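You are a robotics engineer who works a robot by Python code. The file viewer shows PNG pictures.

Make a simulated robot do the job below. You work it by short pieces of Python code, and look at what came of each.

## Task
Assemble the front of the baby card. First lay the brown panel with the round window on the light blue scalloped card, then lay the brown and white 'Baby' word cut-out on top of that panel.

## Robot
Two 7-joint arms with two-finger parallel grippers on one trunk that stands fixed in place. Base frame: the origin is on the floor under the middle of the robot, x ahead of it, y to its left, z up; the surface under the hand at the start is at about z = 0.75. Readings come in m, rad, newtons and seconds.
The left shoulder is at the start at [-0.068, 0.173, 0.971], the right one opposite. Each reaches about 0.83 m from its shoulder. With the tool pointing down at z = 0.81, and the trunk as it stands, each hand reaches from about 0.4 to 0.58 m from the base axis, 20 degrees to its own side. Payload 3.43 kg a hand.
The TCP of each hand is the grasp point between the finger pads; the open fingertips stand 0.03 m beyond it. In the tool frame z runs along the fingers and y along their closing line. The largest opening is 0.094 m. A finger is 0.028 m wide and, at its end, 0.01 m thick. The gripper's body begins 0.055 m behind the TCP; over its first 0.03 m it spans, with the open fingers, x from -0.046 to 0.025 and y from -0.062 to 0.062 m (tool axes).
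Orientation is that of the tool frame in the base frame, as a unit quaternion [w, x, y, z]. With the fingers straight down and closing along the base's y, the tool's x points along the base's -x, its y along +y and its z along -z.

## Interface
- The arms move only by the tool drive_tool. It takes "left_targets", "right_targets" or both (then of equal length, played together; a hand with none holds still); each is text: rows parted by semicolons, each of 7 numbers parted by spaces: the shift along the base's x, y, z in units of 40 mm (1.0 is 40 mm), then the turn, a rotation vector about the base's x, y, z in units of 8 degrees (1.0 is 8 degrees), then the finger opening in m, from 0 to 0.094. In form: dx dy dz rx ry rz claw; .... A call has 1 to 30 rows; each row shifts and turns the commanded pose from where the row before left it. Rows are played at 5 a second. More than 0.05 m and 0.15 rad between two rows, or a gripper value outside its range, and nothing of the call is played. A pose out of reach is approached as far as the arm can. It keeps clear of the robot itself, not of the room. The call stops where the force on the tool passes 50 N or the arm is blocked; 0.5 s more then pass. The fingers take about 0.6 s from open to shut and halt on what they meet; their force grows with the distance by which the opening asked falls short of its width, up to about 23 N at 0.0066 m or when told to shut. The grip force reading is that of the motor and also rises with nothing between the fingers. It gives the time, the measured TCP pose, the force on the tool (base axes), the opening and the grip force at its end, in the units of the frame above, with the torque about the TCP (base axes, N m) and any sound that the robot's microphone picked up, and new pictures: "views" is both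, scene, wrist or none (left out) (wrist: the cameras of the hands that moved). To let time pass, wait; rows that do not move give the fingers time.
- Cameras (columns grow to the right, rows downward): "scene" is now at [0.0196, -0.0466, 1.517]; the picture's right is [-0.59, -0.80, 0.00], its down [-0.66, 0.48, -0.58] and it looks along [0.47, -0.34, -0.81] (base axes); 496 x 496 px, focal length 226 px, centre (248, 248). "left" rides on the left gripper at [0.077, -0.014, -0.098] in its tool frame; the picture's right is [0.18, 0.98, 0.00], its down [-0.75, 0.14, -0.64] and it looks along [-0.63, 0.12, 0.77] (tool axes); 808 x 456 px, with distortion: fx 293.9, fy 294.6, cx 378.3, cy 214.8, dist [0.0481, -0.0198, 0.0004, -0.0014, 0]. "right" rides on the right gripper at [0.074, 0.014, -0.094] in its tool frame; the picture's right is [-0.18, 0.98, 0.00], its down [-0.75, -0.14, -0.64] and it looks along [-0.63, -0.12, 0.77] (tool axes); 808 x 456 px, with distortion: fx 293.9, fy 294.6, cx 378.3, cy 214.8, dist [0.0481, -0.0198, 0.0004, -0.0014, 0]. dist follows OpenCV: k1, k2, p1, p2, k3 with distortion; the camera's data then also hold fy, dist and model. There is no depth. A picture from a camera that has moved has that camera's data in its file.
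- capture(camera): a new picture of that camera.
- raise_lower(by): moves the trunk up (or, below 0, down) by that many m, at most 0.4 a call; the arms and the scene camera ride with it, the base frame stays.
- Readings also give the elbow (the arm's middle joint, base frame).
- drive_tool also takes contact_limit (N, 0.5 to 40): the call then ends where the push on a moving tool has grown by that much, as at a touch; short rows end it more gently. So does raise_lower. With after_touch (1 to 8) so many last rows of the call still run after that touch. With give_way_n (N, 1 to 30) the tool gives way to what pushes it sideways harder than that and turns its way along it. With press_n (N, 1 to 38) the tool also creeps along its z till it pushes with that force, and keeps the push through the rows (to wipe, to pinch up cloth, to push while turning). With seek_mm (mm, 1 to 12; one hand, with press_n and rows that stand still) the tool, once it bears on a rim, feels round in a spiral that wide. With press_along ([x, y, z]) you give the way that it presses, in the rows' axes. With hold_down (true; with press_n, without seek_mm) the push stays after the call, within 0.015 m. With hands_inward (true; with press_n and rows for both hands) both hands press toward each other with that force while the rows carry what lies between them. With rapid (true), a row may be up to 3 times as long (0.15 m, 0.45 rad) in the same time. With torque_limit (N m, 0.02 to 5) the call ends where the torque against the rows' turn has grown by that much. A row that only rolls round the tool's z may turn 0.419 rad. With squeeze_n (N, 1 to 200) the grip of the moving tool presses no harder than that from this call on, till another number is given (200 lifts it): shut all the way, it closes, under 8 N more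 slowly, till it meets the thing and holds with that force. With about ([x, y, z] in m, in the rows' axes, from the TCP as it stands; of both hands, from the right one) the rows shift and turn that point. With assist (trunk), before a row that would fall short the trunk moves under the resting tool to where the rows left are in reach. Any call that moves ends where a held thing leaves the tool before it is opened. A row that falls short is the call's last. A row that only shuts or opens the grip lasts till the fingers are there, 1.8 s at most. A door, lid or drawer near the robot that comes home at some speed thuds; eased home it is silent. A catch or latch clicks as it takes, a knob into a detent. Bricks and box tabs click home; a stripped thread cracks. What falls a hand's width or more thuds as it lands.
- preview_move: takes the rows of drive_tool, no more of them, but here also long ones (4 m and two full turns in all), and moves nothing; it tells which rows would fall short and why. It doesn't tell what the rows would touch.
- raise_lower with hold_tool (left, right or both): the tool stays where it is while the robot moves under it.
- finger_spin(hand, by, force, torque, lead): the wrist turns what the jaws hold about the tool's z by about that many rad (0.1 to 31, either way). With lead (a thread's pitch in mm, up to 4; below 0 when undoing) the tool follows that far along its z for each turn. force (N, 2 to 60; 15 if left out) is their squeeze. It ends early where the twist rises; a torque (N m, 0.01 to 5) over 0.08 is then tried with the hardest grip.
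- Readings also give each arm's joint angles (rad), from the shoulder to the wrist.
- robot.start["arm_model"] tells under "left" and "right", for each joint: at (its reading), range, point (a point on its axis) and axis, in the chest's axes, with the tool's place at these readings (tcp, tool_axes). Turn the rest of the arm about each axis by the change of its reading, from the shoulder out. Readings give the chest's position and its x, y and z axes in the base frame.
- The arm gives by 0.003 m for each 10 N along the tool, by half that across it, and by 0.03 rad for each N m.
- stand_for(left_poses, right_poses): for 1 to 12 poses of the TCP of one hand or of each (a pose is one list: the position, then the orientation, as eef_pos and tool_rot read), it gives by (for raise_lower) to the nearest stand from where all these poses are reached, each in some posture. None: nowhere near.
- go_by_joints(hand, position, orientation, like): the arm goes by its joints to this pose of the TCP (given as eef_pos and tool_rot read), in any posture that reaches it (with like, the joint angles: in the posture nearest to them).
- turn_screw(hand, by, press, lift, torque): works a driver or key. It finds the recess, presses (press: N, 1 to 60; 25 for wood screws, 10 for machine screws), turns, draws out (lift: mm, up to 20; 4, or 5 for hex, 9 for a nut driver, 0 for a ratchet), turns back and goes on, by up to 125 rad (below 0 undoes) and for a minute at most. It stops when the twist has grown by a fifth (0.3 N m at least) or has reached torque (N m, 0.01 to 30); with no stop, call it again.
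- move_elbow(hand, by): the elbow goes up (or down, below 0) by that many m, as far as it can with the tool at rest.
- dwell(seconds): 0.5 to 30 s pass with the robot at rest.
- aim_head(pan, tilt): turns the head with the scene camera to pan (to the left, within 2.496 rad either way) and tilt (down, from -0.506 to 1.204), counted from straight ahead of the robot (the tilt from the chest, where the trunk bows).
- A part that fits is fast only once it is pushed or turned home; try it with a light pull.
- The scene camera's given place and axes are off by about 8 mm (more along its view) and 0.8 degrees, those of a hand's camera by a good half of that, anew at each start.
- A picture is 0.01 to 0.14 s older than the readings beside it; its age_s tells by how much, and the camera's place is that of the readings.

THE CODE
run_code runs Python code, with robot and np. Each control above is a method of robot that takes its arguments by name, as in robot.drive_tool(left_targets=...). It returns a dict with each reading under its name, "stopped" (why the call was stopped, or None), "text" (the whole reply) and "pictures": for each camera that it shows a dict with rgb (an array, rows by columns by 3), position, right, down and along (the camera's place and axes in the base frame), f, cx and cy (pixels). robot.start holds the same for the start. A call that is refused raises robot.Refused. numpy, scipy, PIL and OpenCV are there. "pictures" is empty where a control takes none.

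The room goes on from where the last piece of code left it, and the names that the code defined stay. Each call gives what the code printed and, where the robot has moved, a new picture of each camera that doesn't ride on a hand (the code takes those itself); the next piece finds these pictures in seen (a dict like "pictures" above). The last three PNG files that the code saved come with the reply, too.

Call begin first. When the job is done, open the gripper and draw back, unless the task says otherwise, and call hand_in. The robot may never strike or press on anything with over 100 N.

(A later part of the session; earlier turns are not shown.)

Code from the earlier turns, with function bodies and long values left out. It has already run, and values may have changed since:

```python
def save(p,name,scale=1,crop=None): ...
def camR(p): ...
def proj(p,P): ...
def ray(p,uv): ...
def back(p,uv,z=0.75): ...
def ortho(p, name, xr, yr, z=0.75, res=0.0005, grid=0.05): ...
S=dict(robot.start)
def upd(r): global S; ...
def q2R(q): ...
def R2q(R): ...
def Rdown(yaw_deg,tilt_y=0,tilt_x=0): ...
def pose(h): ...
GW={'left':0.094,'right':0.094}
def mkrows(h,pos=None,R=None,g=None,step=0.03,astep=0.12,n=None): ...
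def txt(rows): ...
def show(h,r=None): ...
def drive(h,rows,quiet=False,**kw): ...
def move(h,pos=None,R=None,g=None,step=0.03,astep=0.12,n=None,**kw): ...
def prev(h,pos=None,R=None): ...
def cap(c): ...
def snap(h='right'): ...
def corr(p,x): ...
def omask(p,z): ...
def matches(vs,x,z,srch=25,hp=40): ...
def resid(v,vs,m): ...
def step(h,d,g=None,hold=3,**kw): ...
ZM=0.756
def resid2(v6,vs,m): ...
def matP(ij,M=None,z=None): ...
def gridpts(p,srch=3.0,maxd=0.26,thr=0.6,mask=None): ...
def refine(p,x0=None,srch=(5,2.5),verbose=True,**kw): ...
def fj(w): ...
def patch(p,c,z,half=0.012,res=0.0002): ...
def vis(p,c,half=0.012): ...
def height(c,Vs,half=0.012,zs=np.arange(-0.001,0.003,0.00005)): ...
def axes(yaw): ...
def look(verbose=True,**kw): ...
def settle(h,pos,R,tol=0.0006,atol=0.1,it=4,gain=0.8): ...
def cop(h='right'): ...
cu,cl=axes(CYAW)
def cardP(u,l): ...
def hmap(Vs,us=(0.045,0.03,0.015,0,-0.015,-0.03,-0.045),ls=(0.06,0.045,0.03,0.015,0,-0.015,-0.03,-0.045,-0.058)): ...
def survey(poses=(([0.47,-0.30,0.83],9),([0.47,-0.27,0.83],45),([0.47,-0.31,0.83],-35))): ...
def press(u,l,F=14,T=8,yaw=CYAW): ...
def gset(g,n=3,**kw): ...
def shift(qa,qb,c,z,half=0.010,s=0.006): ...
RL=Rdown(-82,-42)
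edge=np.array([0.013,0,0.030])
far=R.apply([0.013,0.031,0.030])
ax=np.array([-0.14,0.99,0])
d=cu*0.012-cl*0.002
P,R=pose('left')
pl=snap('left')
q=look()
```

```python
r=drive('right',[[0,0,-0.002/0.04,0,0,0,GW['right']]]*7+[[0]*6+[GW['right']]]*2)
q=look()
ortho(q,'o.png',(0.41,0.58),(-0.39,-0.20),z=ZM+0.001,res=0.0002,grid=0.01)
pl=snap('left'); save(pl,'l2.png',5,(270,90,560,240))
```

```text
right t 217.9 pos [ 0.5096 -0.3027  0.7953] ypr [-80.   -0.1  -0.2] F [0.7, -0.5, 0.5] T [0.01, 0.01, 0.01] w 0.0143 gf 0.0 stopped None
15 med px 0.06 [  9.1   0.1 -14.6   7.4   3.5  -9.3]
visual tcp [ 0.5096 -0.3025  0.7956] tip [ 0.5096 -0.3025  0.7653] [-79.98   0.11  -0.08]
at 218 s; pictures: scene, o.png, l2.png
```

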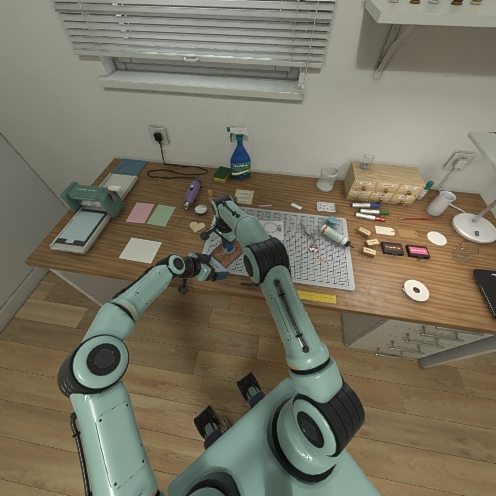

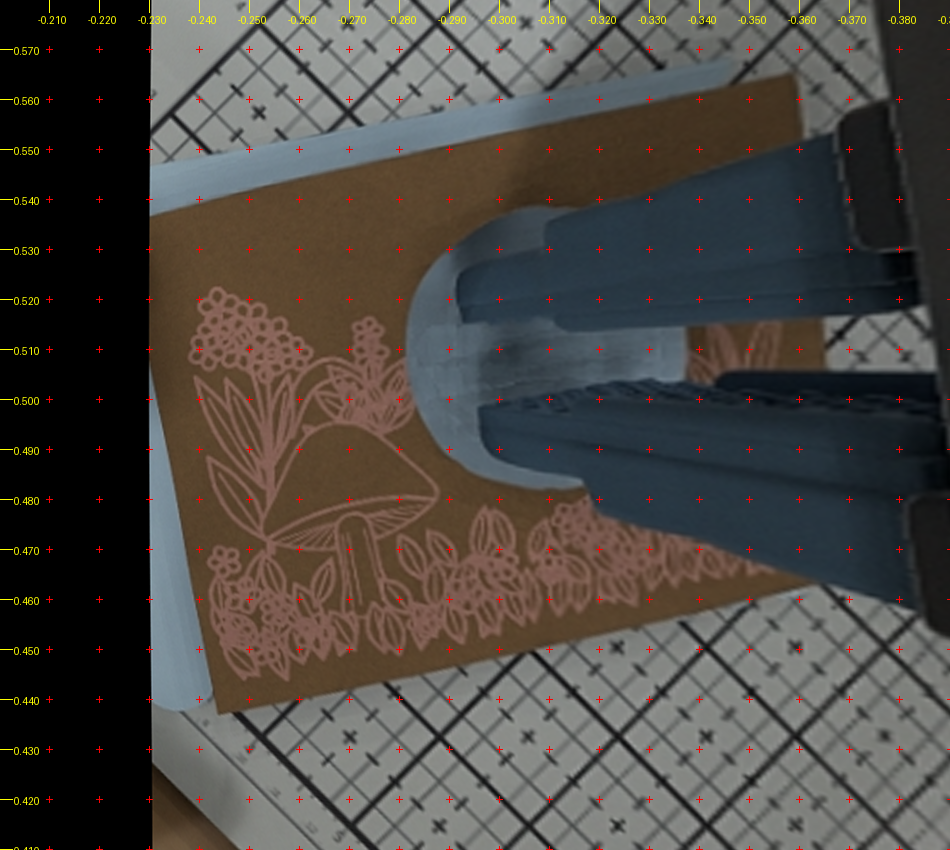

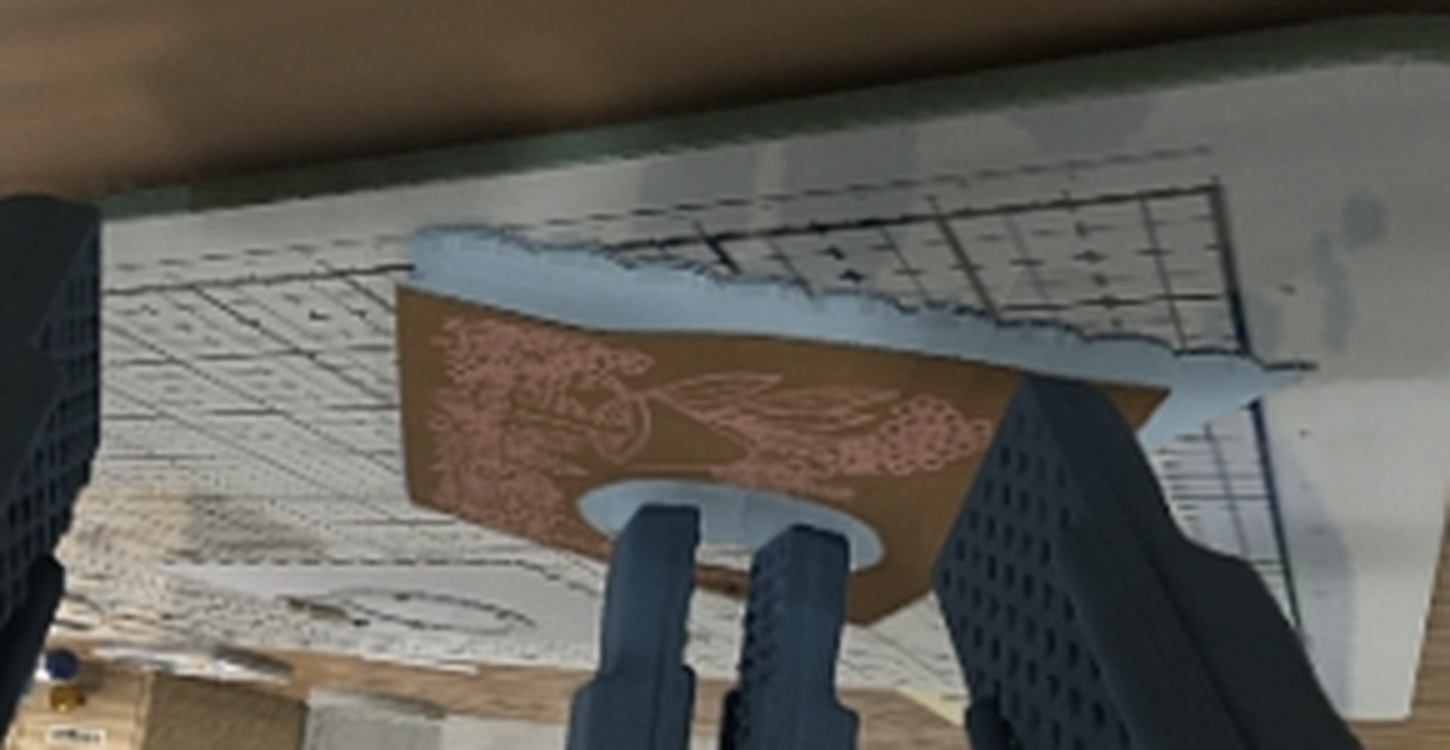

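```python
RL=Rdown(-79.5,-42)
CP=np.array([0.4906,-0.2268,ZM+0.0005]); PL=CP-RL.apply(edge); print(PL)
move('left',PL+np.array([0,0.004,0.012]),RL,g=0.074,step=0.01)
settle('left',PL+np.array([0,0.0,0.007]),RL,it=3,gain=0.7)
r=drive('left',[[0,0,-0.001/0.04,0,0,0,GW['left']]]*13,contact_limit=4)
for i in range(6):
    step('left',[0,0,-0.0008],hold=2)
    if S['left_contact_force'][2]>7: break
pl=snap('left'); save(pl,'l2.png',5,(270,90,560,240))
q=look(); save(q,'r.png',2.5,(130,0,600,270))
```

```text
[ 0.48870238 -0.21656133  0.78749304]
left t 219.2 pos [ 0.4878 -0.2118  0.798 ] ypr [-79.6 -42.   -0.3] F [0.9, -0.1, 0.7] T [0.01, 0.01, 0.01] w 0.0738 gf 0.1 stopped None
left t 221.3 pos [ 0.4878 -0.215   0.795 ] ypr [-79.4 -42.3   0.1] F [-0.9, -0.3, 0.3] T [0.01, 0.0, 0.01] w 0.0738 gf 0.0 stopped None
left t 224.2 pos [ 0.4873 -0.2158  0.7877] ypr [-79.5 -42.3   0.1] F [-0.3, 0.2, 2.5] T [-0.05, -0.01, -0.01] w 0.074 gf 0.4 stopped stopped in row 12 (left hand): the force on the tool changed by as much as was asked; the commanded pose now lies on the row's line, as far along as the tool got
left t 224.9 pos [ 0.4872 -0.2158  0.7876] ypr [-79.5 -42.3   0.1] F [0.3, -0.3, 2.8] T [-0.01, 0.0, -0.01] w 0.074 gf 0.5 stopped None
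left t 225.6 pos [ 0.4872 -0.2158  0.7874] ypr [-79.3 -42.3   0. ] F [0.0, -0.9, 4.5] T [-0.05, -0.02, -0.03] w 0.074 gf 0.3 stopped None
left t 226.3 pos [ 0.4872 -0.2158  0.7873] ypr [-79.5 -42.5   0.2] F [-0.3, 0.5, 5.9] T [-0.05, 0.02, 0.0] w 0.074 gf 0.3 stopped None
left t 227.0 pos [ 0.4872 -0.2158  0.7873] ypr [-79.5 -42.5   0.2] F [0.2, 0.9, 6.3] T [-0.03, -0.01, -0.02] w 0.074 gf 0.2 stopped None
left t 227.7 pos [ 0.4873 -0.2158  0.7873] ypr [-79.5 -42.5   0.2] F [-2.2, 2.7, 10.0] T [-0.12, 0.07, -0.08] w 0.074 gf 0.4 stopped None
14 med px 0.04 [  9.1   0.  -14.6   7.2   3.8  -9.3]
visual tcp [ 0.5093 -0.3024  0.7957] tip [ 0.5093 -0.3024  0.7654] [-79.98   0.12   0.09]
at 228 s; pictures: scene, l2.png, r.png
```

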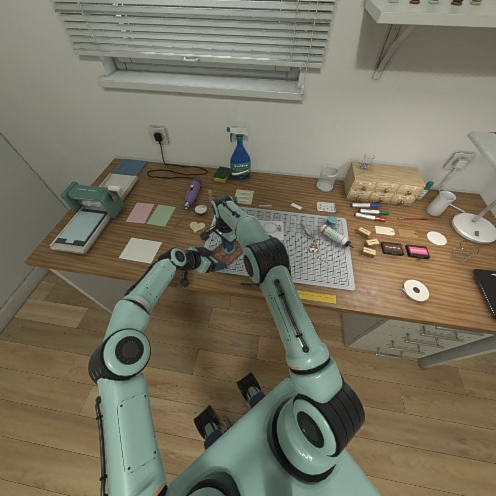

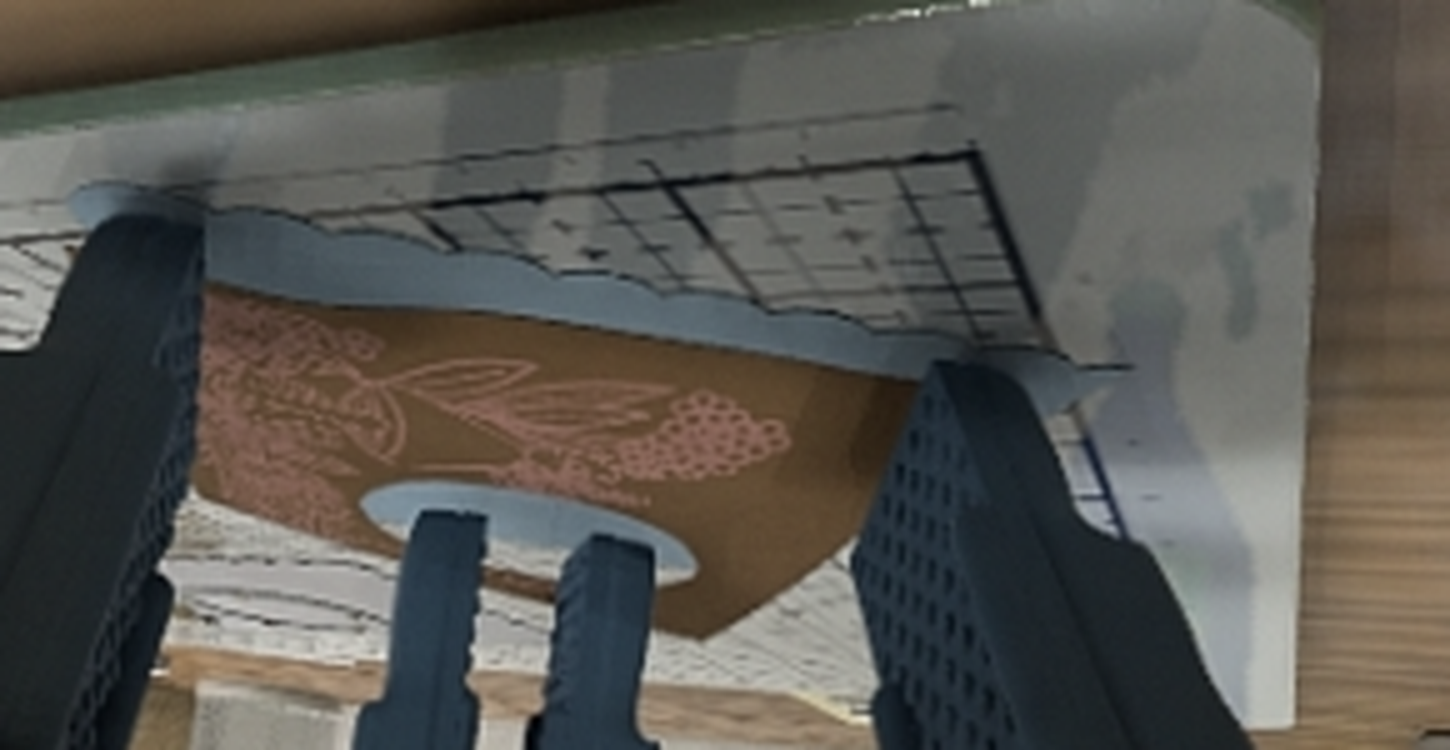

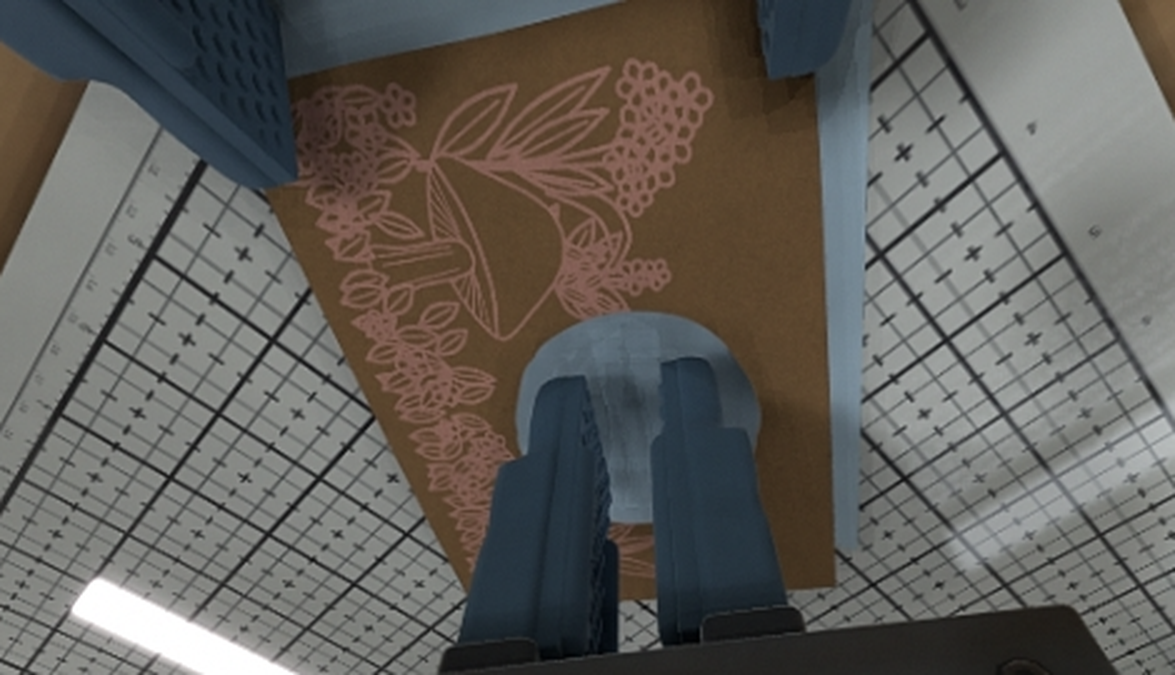

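```python
dirp=np.array([-0.17,-0.985,0])
r=drive('right',[list(dirp*0.0015/0.04)+[0,0,0,GW['right']]]*8+[[0]*6+[GW['right']]]*2,contact_limit=4.5)
show('left')
pl=snap('left'); save(pl,'l2.png',5,(270,90,560,240))
q=look(); save(q,'r.png',2.5,(130,0,600,270))
```

```text
right t 229.9 pos [ 0.5078 -0.3135  0.7964] ypr [-80.   -0.2  -0. ] F [0.0, 1.0, 0.2] T [0.04, -0.03, -0.02] w 0.0144 gf 0.0 stopped None
left t 229.9 pos [ 0.4873 -0.216   0.7872] ypr [-79.4 -42.6   0.2] F [0.6, -0.6, 6.4] T [-0.09, 0.03, -0.02] w 0.074 gf 0.3 stopped None
16 med px 0.07 [  8.2  -1.4 -14.    6.7   3.2  -7.5]
visual tcp [ 0.5064 -0.3145  0.7961] tip [ 0.5065 -0.3144  0.7658] [-80.09   0.09   0.12]
at 230 s; pictures: scene, l2.png, r.png
```

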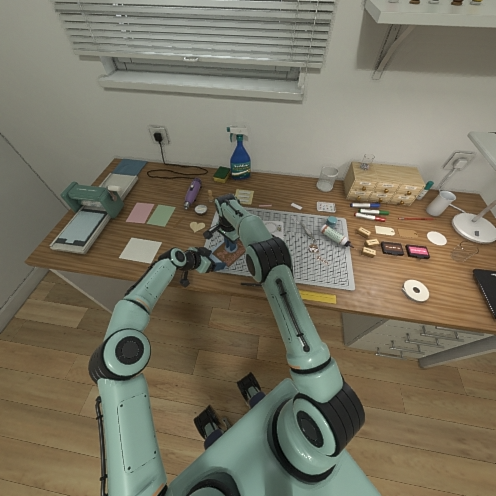

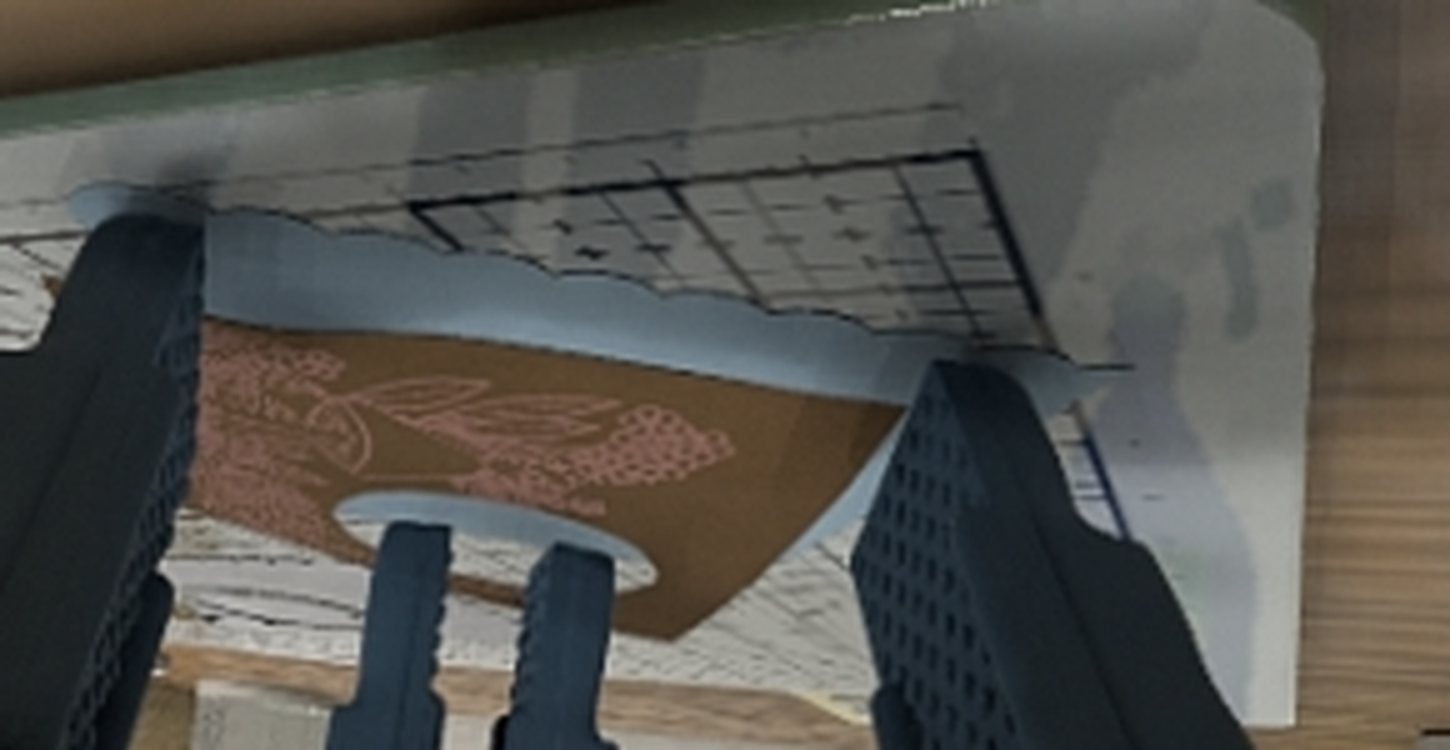

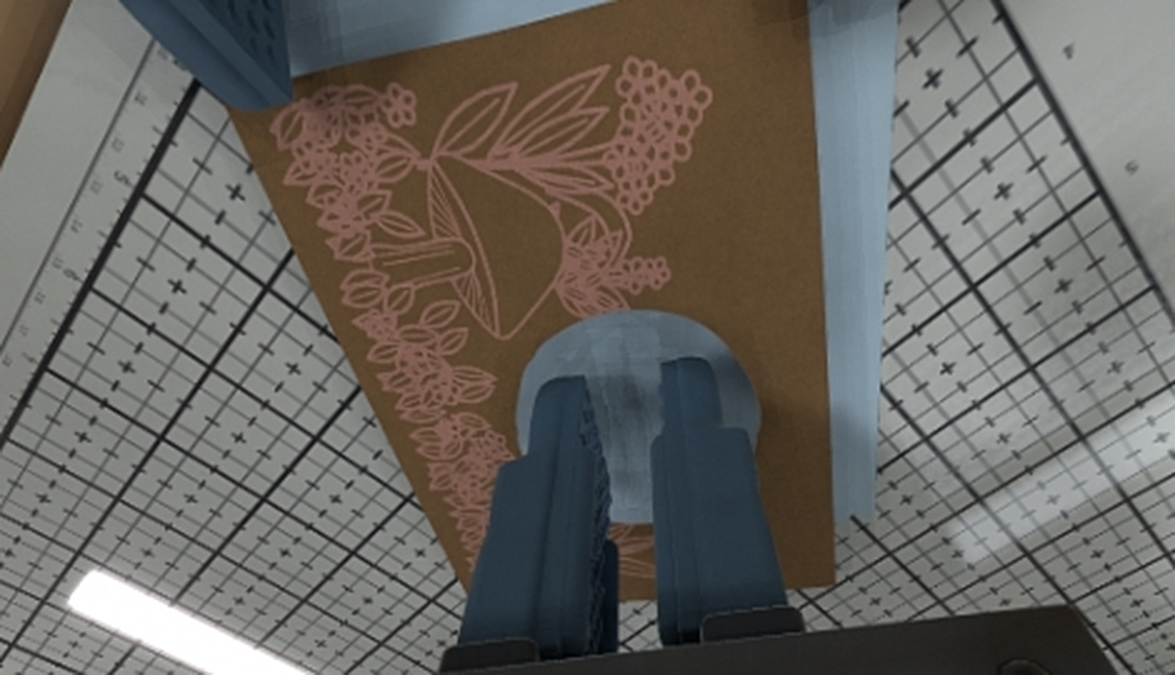

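```python
for k,tg in enumerate([(0.499,-0.345),(0.488,-0.378)]):
    P,R=pose('right'); d=np.array([tg[0],tg[1],0.7965])-P
    r=drive('right',[list(d/12/0.04)+[0,0,0,GW['right']]]*12+[[0]*6+[GW['right']]]*2,contact_limit=4.5)
    show('left')
    q=look(); save(q,f'r{k}.png',2.5,(130,0,600,270))
    if r['stopped']: break
pl=snap('left'); save(pl,'l2.png',5,(270,90,560,240))
```

```text
right t 232.9 pos [ 0.4986 -0.3449  0.7956] ypr [-80.   0.   0.] F [0.5, 3.0, -0.7] T [0.06, -0.03, 0.01] w 0.0144 gf 0.0 stopped None
left t 232.9 pos [ 0.4871 -0.2164  0.7872] ypr [-79.7 -42.4   0.1] F [-0.3, -1.1, 7.6] T [-0.14, 0.02, -0.02] w 0.074 gf 0.1 stopped None
25 med px 0.06 [  9.   -1.1 -13.8   7.2   3.7  -9. ]
visual tcp [ 0.4975 -0.3451  0.7951] tip [ 0.4975 -0.3449  0.7648] [-80.     0.27   0.11]
right t 235.9 pos [ 0.4889 -0.3783  0.7971] ypr [-80.   0.   0.] F [0.1, 2.5, -0.5] T [0.09, 0.02, -0.01] w 0.0144 gf 0.1 stopped None
left t 235.9 pos [ 0.4871 -0.2166  0.7872] ypr [-79.7 -42.4   0.1] F [0.1, -1.7, 7.3] T [-0.13, 0.05, -0.07] w 0.074 gf 0.1 stopped None
31 med px 0.07 [  9.1  -0.4 -13.6   7.1   4.4  -9.5]
visual tcp [ 0.4885 -0.3782  0.7963] tip [ 0.4885 -0.378   0.766 ] [-79.97   0.32   0.11]
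at 236 s; pictures: scene, r0.png, r1.png, l2.png
```

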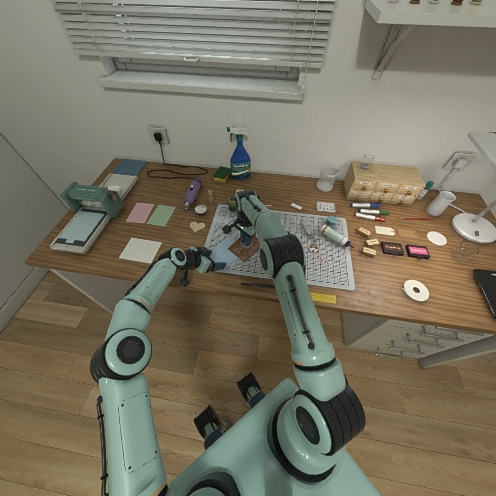

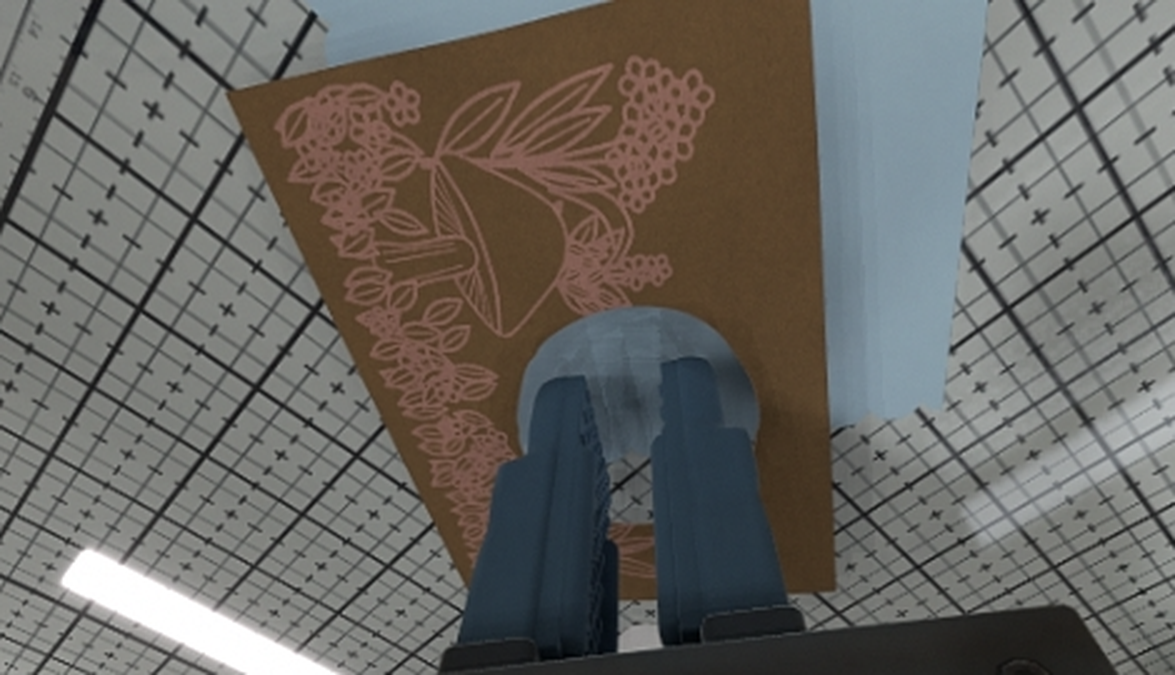

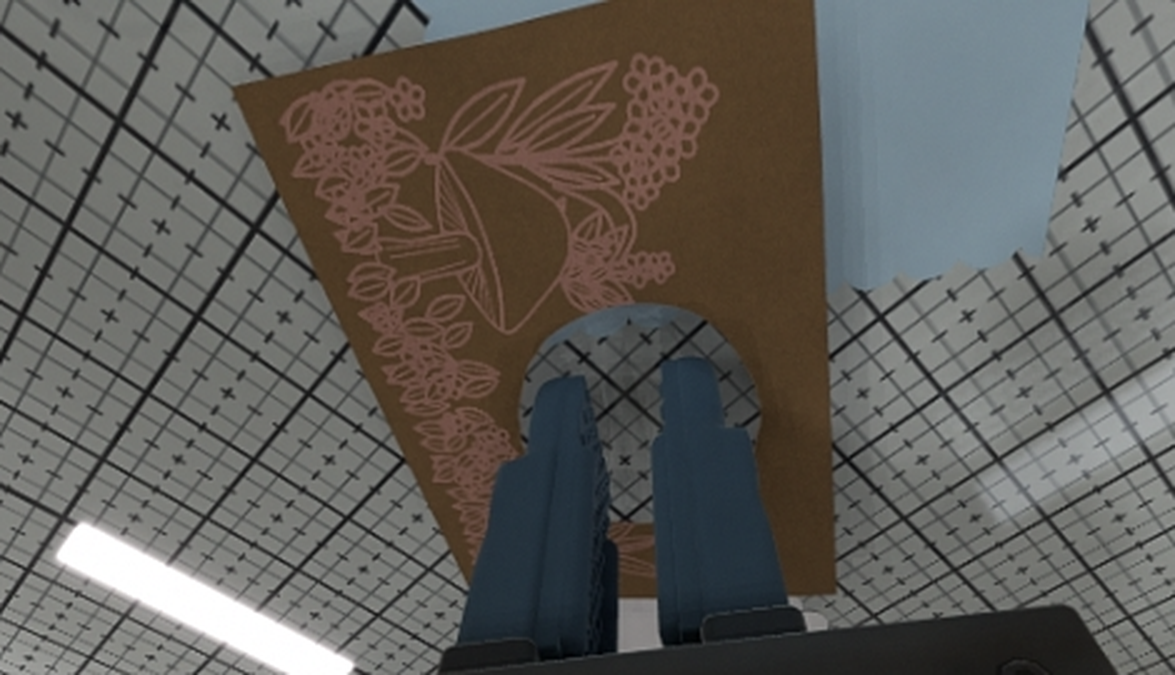

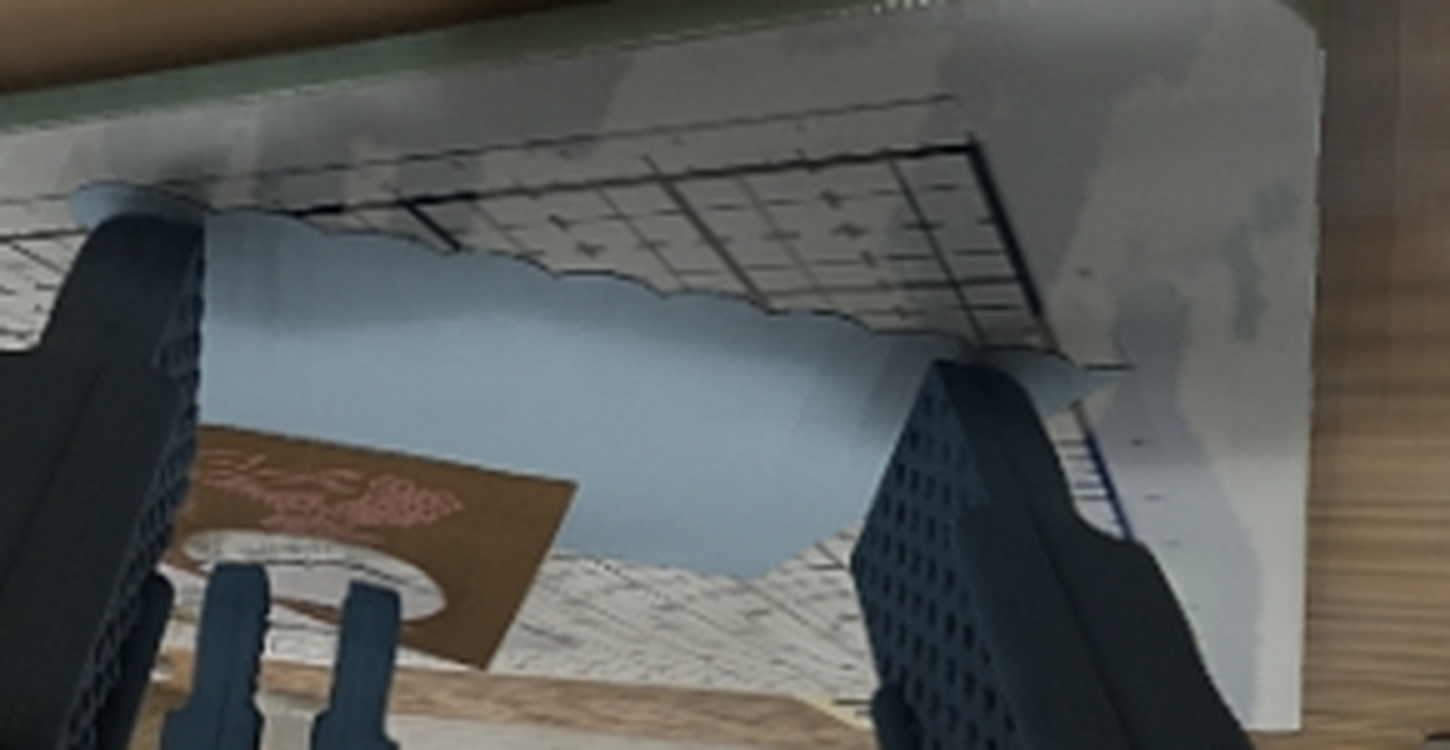

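```python
for k,tg in enumerate([(0.479,-0.408),(0.469,-0.436)]):
    P,R=pose('right'); d=np.array([tg[0],tg[1],0.7975])-P
    r=drive('right',[list(d/12/0.04)+[0,0,0,GW['right']]]*12+[[0]*6+[GW['right']]]*2,contact_limit=4.5)
    show('left')
    q=look(); save(q,f'r{k}.png',2.5,(130,0,600,270))
    if r['stopped']: break
pl=snap('left'); save(pl,'l2.png',5,(220,90,510,240))
```

```text
right t 238.9 pos [ 0.4801 -0.4074  0.7966] ypr [-80.   -0.2  -0. ] F [0.5, 1.0, -0.4] T [0.04, 0.01, -0.01] w 0.0144 gf 0.2 stopped None
left t 238.9 pos [ 0.4871 -0.2164  0.7871] ypr [-79.6 -42.4   0.1] F [-0.6, -0.8, 6.9] T [-0.15, 0.05, -0.02] w 0.074 gf 0.1 stopped None
35 med px 0.08 [  9.3  -0.9 -14.9   8.1   2.8  -8.2]
visual tcp [ 0.4789 -0.4073  0.7973] tip [ 0.4789 -0.4073  0.767 ] [-8.005e+01  6.000e-02  4.000e-02]
right t 241.9 pos [ 0.4685 -0.4385  0.7988] ypr [-80.   -0.2  -0. ] F [1.0, 0.7, -0.3] T [0.08, 0.02, 0.02] w 0.0144 gf 0.0 stopped None
left t 241.9 pos [ 0.4873 -0.216   0.7873] ypr [-79.6 -42.2   0.1] F [-0.4, -1.1, 6.3] T [-0.11, 0.06, -0.04] w 0.074 gf 0.7 stopped None
28 med px 0.06 [  9.3   0.1 -14.6   7.5   2.9  -9.1]
visual tcp [ 0.4685 -0.4382  0.7991] tip [ 0.4685 -0.4382  0.7688] [-8.e+01  7.e-02  8.e-02]
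at 242 s; pictures: scene, r0.png, r1.png, l2.png
```

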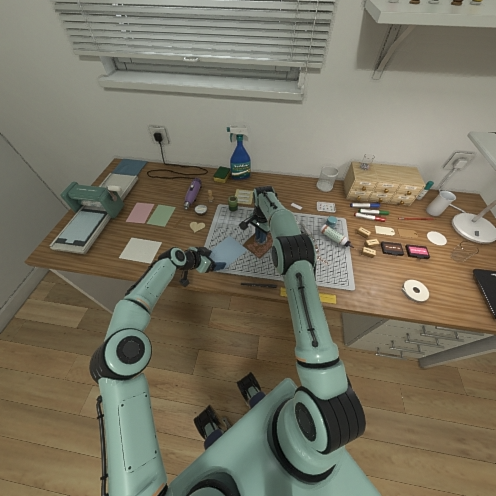

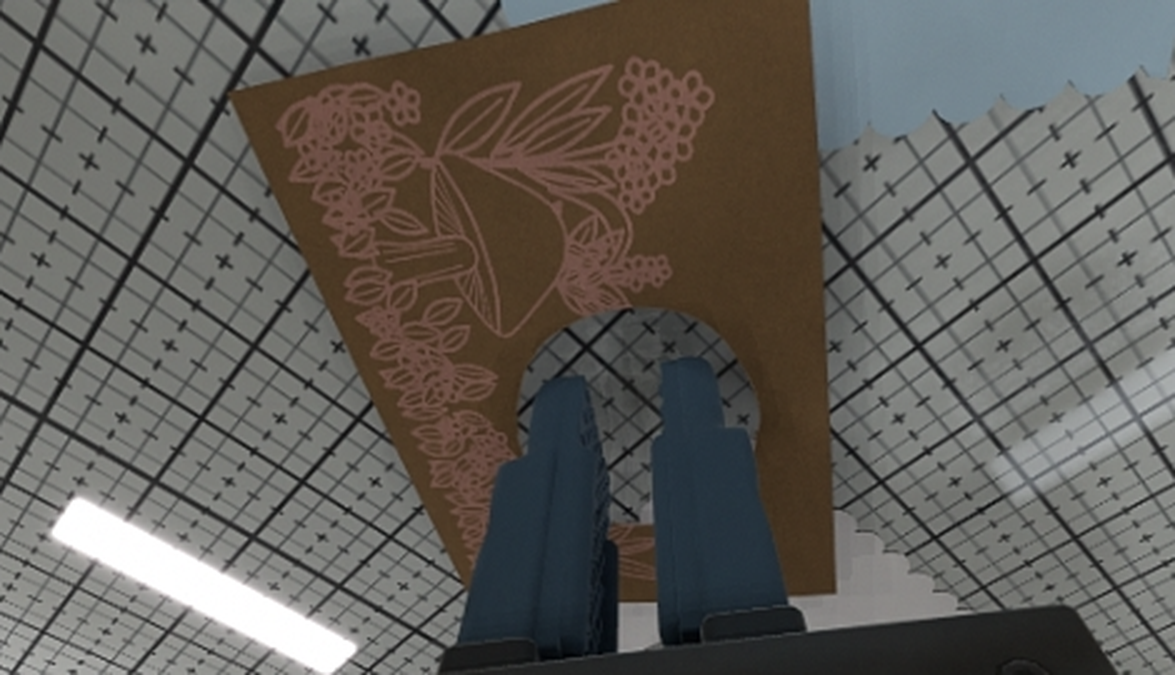

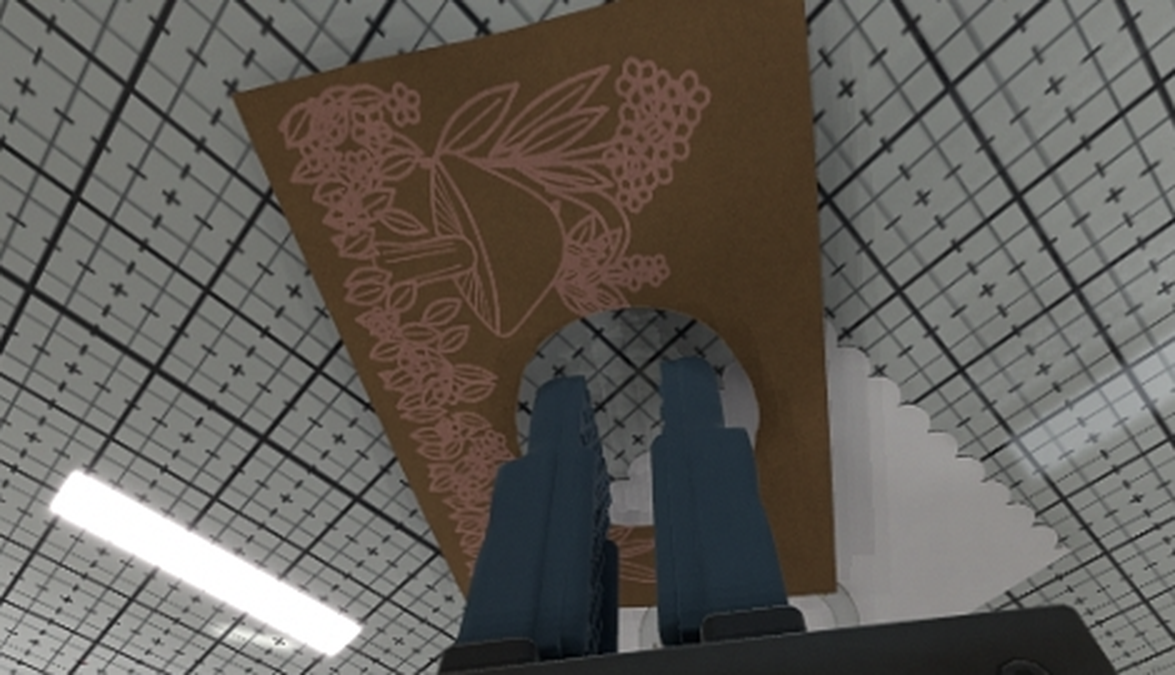

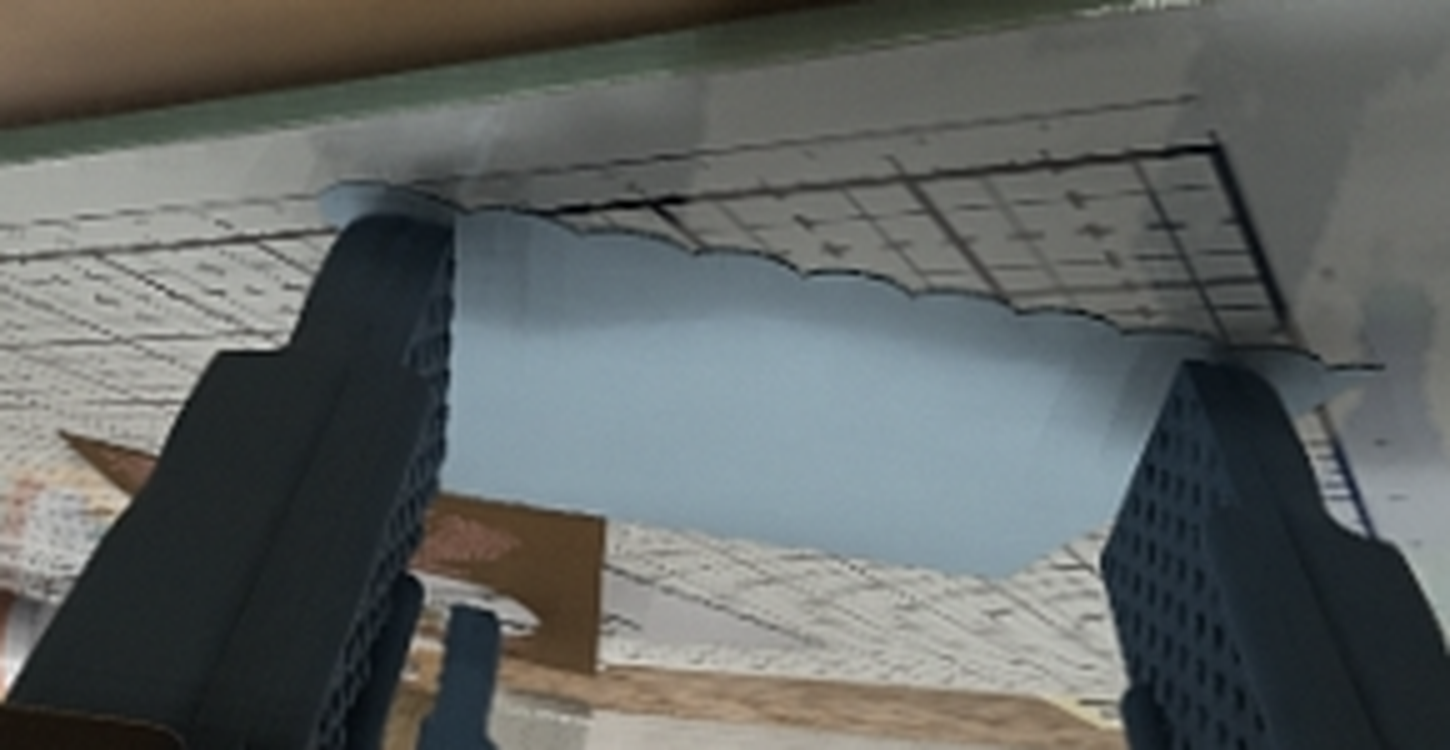

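```python
P,R=pose('right'); d=np.array([0.464,-0.450,0.7995])-P
r=drive('right',[list(d/6/0.04)+[0,0,0,GW['right']]]*6+[[0]*6+[GW['right']]]*2,contact_limit=4.5)
r=drive('right',[[0,0,0.002/0.04,0,0,0,GW['right']]]*8+[[0]*6+[GW['right']]]*2)
show('left')
q=look(); save(q,'r.png',2.5,(130,0,600,270))
pl=snap('left'); save(pl,'l2.png',5,(200,90,490,260))
```

```text
right t 243.8 pos [ 0.4637 -0.4505  0.798 ] ypr [-80.   -0.2  -0. ] F [0.1, 0.2, 0.3] T [0.0, 0.04, -0.03] w 0.0143 gf 0.1 stopped None
right t 245.9 pos [ 0.4641 -0.4488  0.815 ] ypr [-80.   -0.2  -0. ] F [0.2, 0.9, 0.0] T [0.01, 0.01, -0.03] w 0.0143 gf 0.1 stopped None
left t 245.9 pos [ 0.488  -0.2155  0.7872] ypr [-79.6 -42.2   0.1] F [-0.5, 1.5, 7.9] T [-0.07, 0.08, -0.07] w 0.074 gf 0.3 stopped None
31 med px 0.07 [  8.9   0.8 -13.7   8.2   2.1 -10.2]
visual tcp [ 0.4649 -0.4489  0.8146] tip [ 0.4649 -0.4489  0.7843] [-7.993e+01  2.000e-02  4.000e-02]
at 246 s; pictures: scene, r.png, l2.png
```

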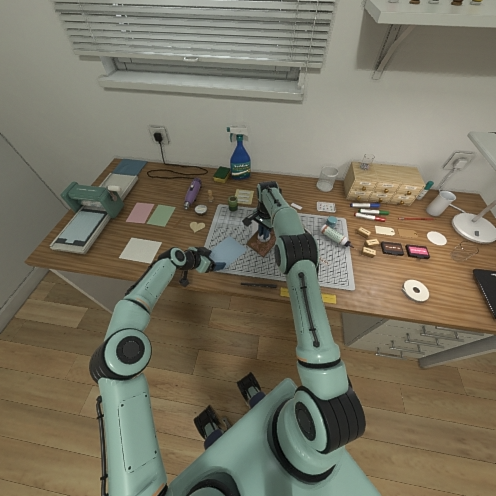

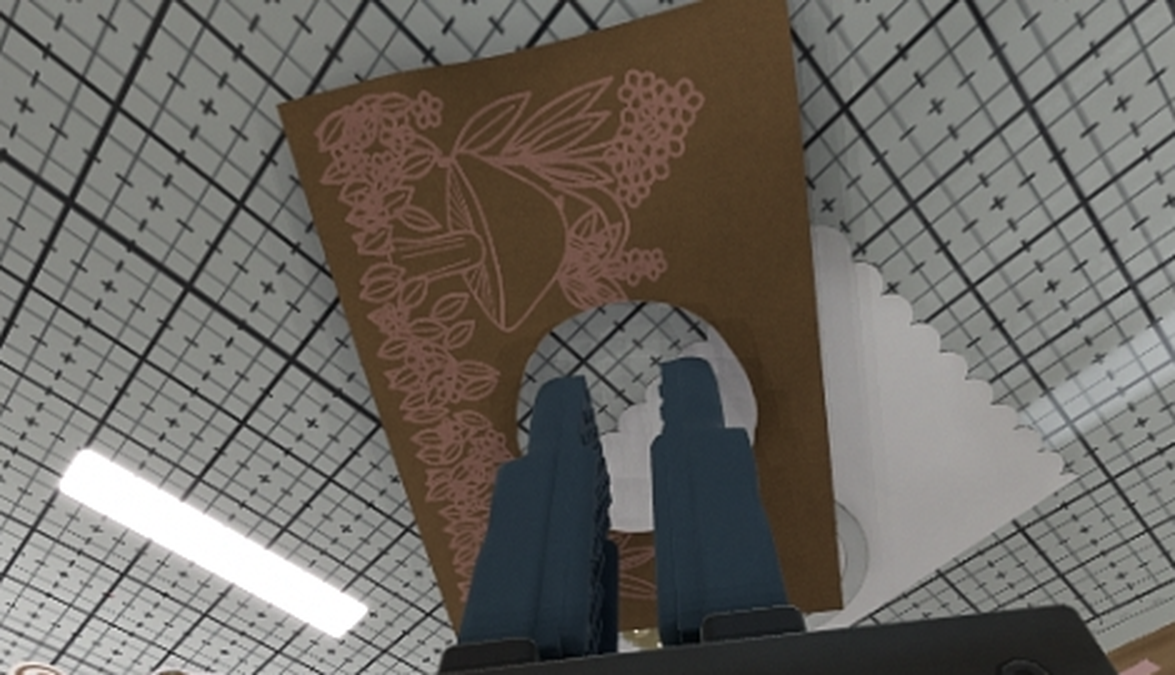

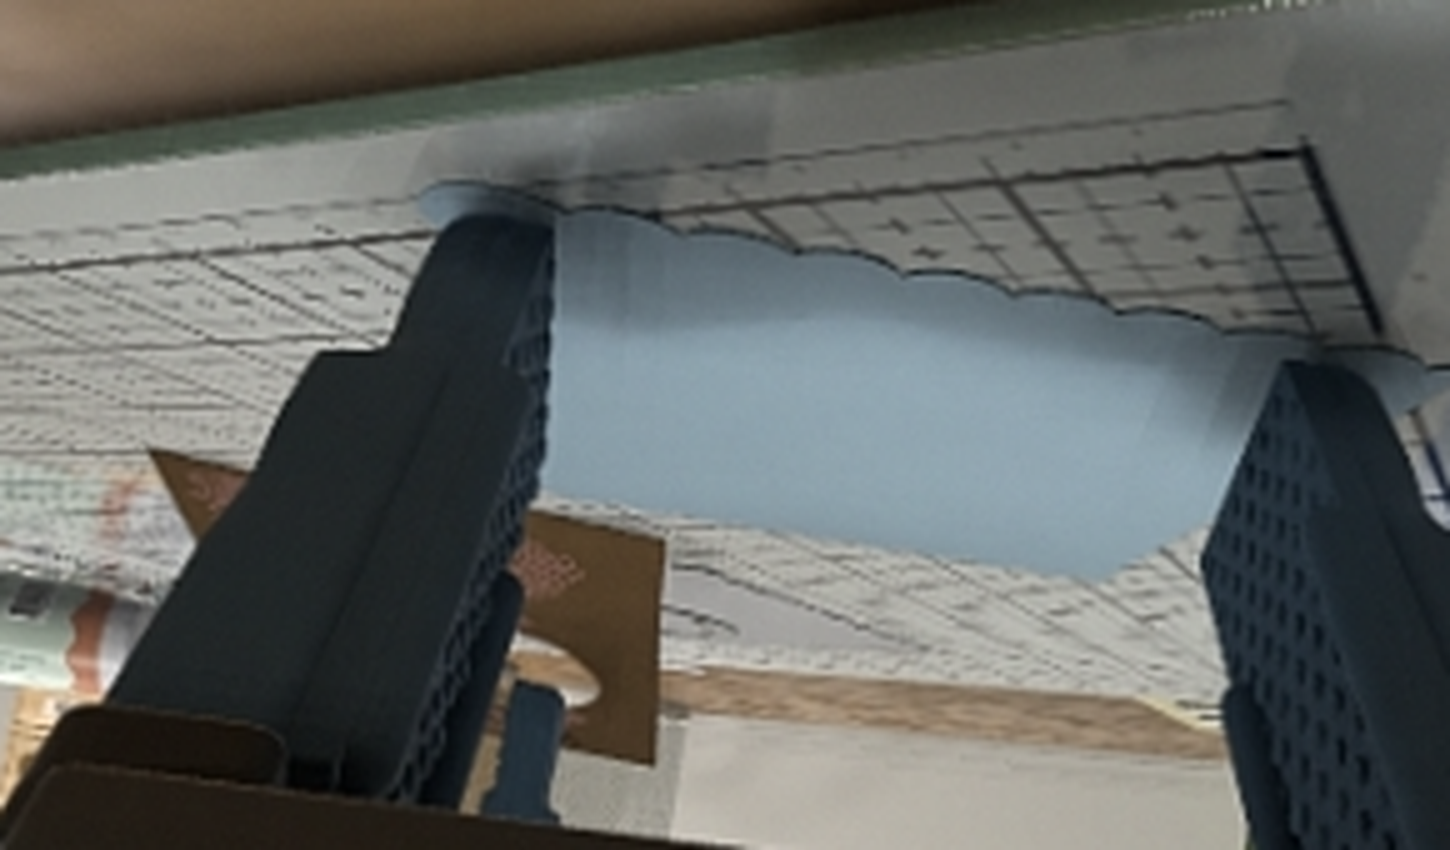

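```python
r=drive('right',[[0,0,0.002/0.04,0,0,0,GW['right']]]*9+[[0]*6+[GW['right']]]*1)
step('left',[0,0,0.0013],hold=2)
d=np.array([-0.018,-0.009,0])
r=drive('left',[list(d/10/0.04)+[0,0,0,GW['left']]]*10+[[0]*6+[GW['left']]]*2)
r=drive('left',[[0,0,0.001/0.04,0,0,0,GW['left']]]*7+[[0,0.003/0.04,0.003/0.04,0,0,0,GW['left']]]*6)
move('left',[0.47,-0.15,0.815],RL,g=0.094,step=0.015)
pl=snap('left'); save(pl,'l2.png',4,(200,90,540,290))
q=look(); save(q,'r.png',2.5,(130,0,600,270))
```

```text
right t 248.0 pos [ 0.463  -0.4499  0.8324] ypr [-80.   -0.2   0.1] F [-0.4, 0.4, 0.6] T [-0.02, 0.02, 0.0] w 0.0143 gf 0.1 stopped None
left t 248.7 pos [ 0.4878 -0.2158  0.7873] ypr [-79.4 -42.1   0.1] F [0.3, 1.8, 6.5] T [-0.03, 0.05, -0.02] w 0.074 gf 0.9 stopped None
left t 251.2 pos [ 0.4701 -0.2242  0.7879] ypr [-79.6 -42.    0.3] F [1.0, 1.3, 4.7] T [-0.05, 0.08, 0.0] w 0.0738 gf 0.1 stopped None
left t 254.2 pos [ 0.4697 -0.2071  0.8097] ypr [-79.5 -42.    0.2] F [0.6, 1.1, -0.4] T [0.02, -0.01, 0.0] w 0.0739 gf 0.1 stopped None
left t 255.5 pos [ 0.4701 -0.1492  0.8142] ypr [-79.5 -42.    0.2] F [-0.4, 0.1, 1.0] T [-0.03, 0.03, 0.02] w 0.0937 gf 0.1 stopped None
28 med px 0.07 [  7.9  -0.3 -14.1   6.8   3.1  -8.6]
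visual tcp [ 0.4631 -0.4511  0.8326] tip [ 0.4631 -0.451   0.8023] [-8.002e+01  8.000e-02  1.200e-01]
at 255 s; pictures: scene, l2.png, r.png
```

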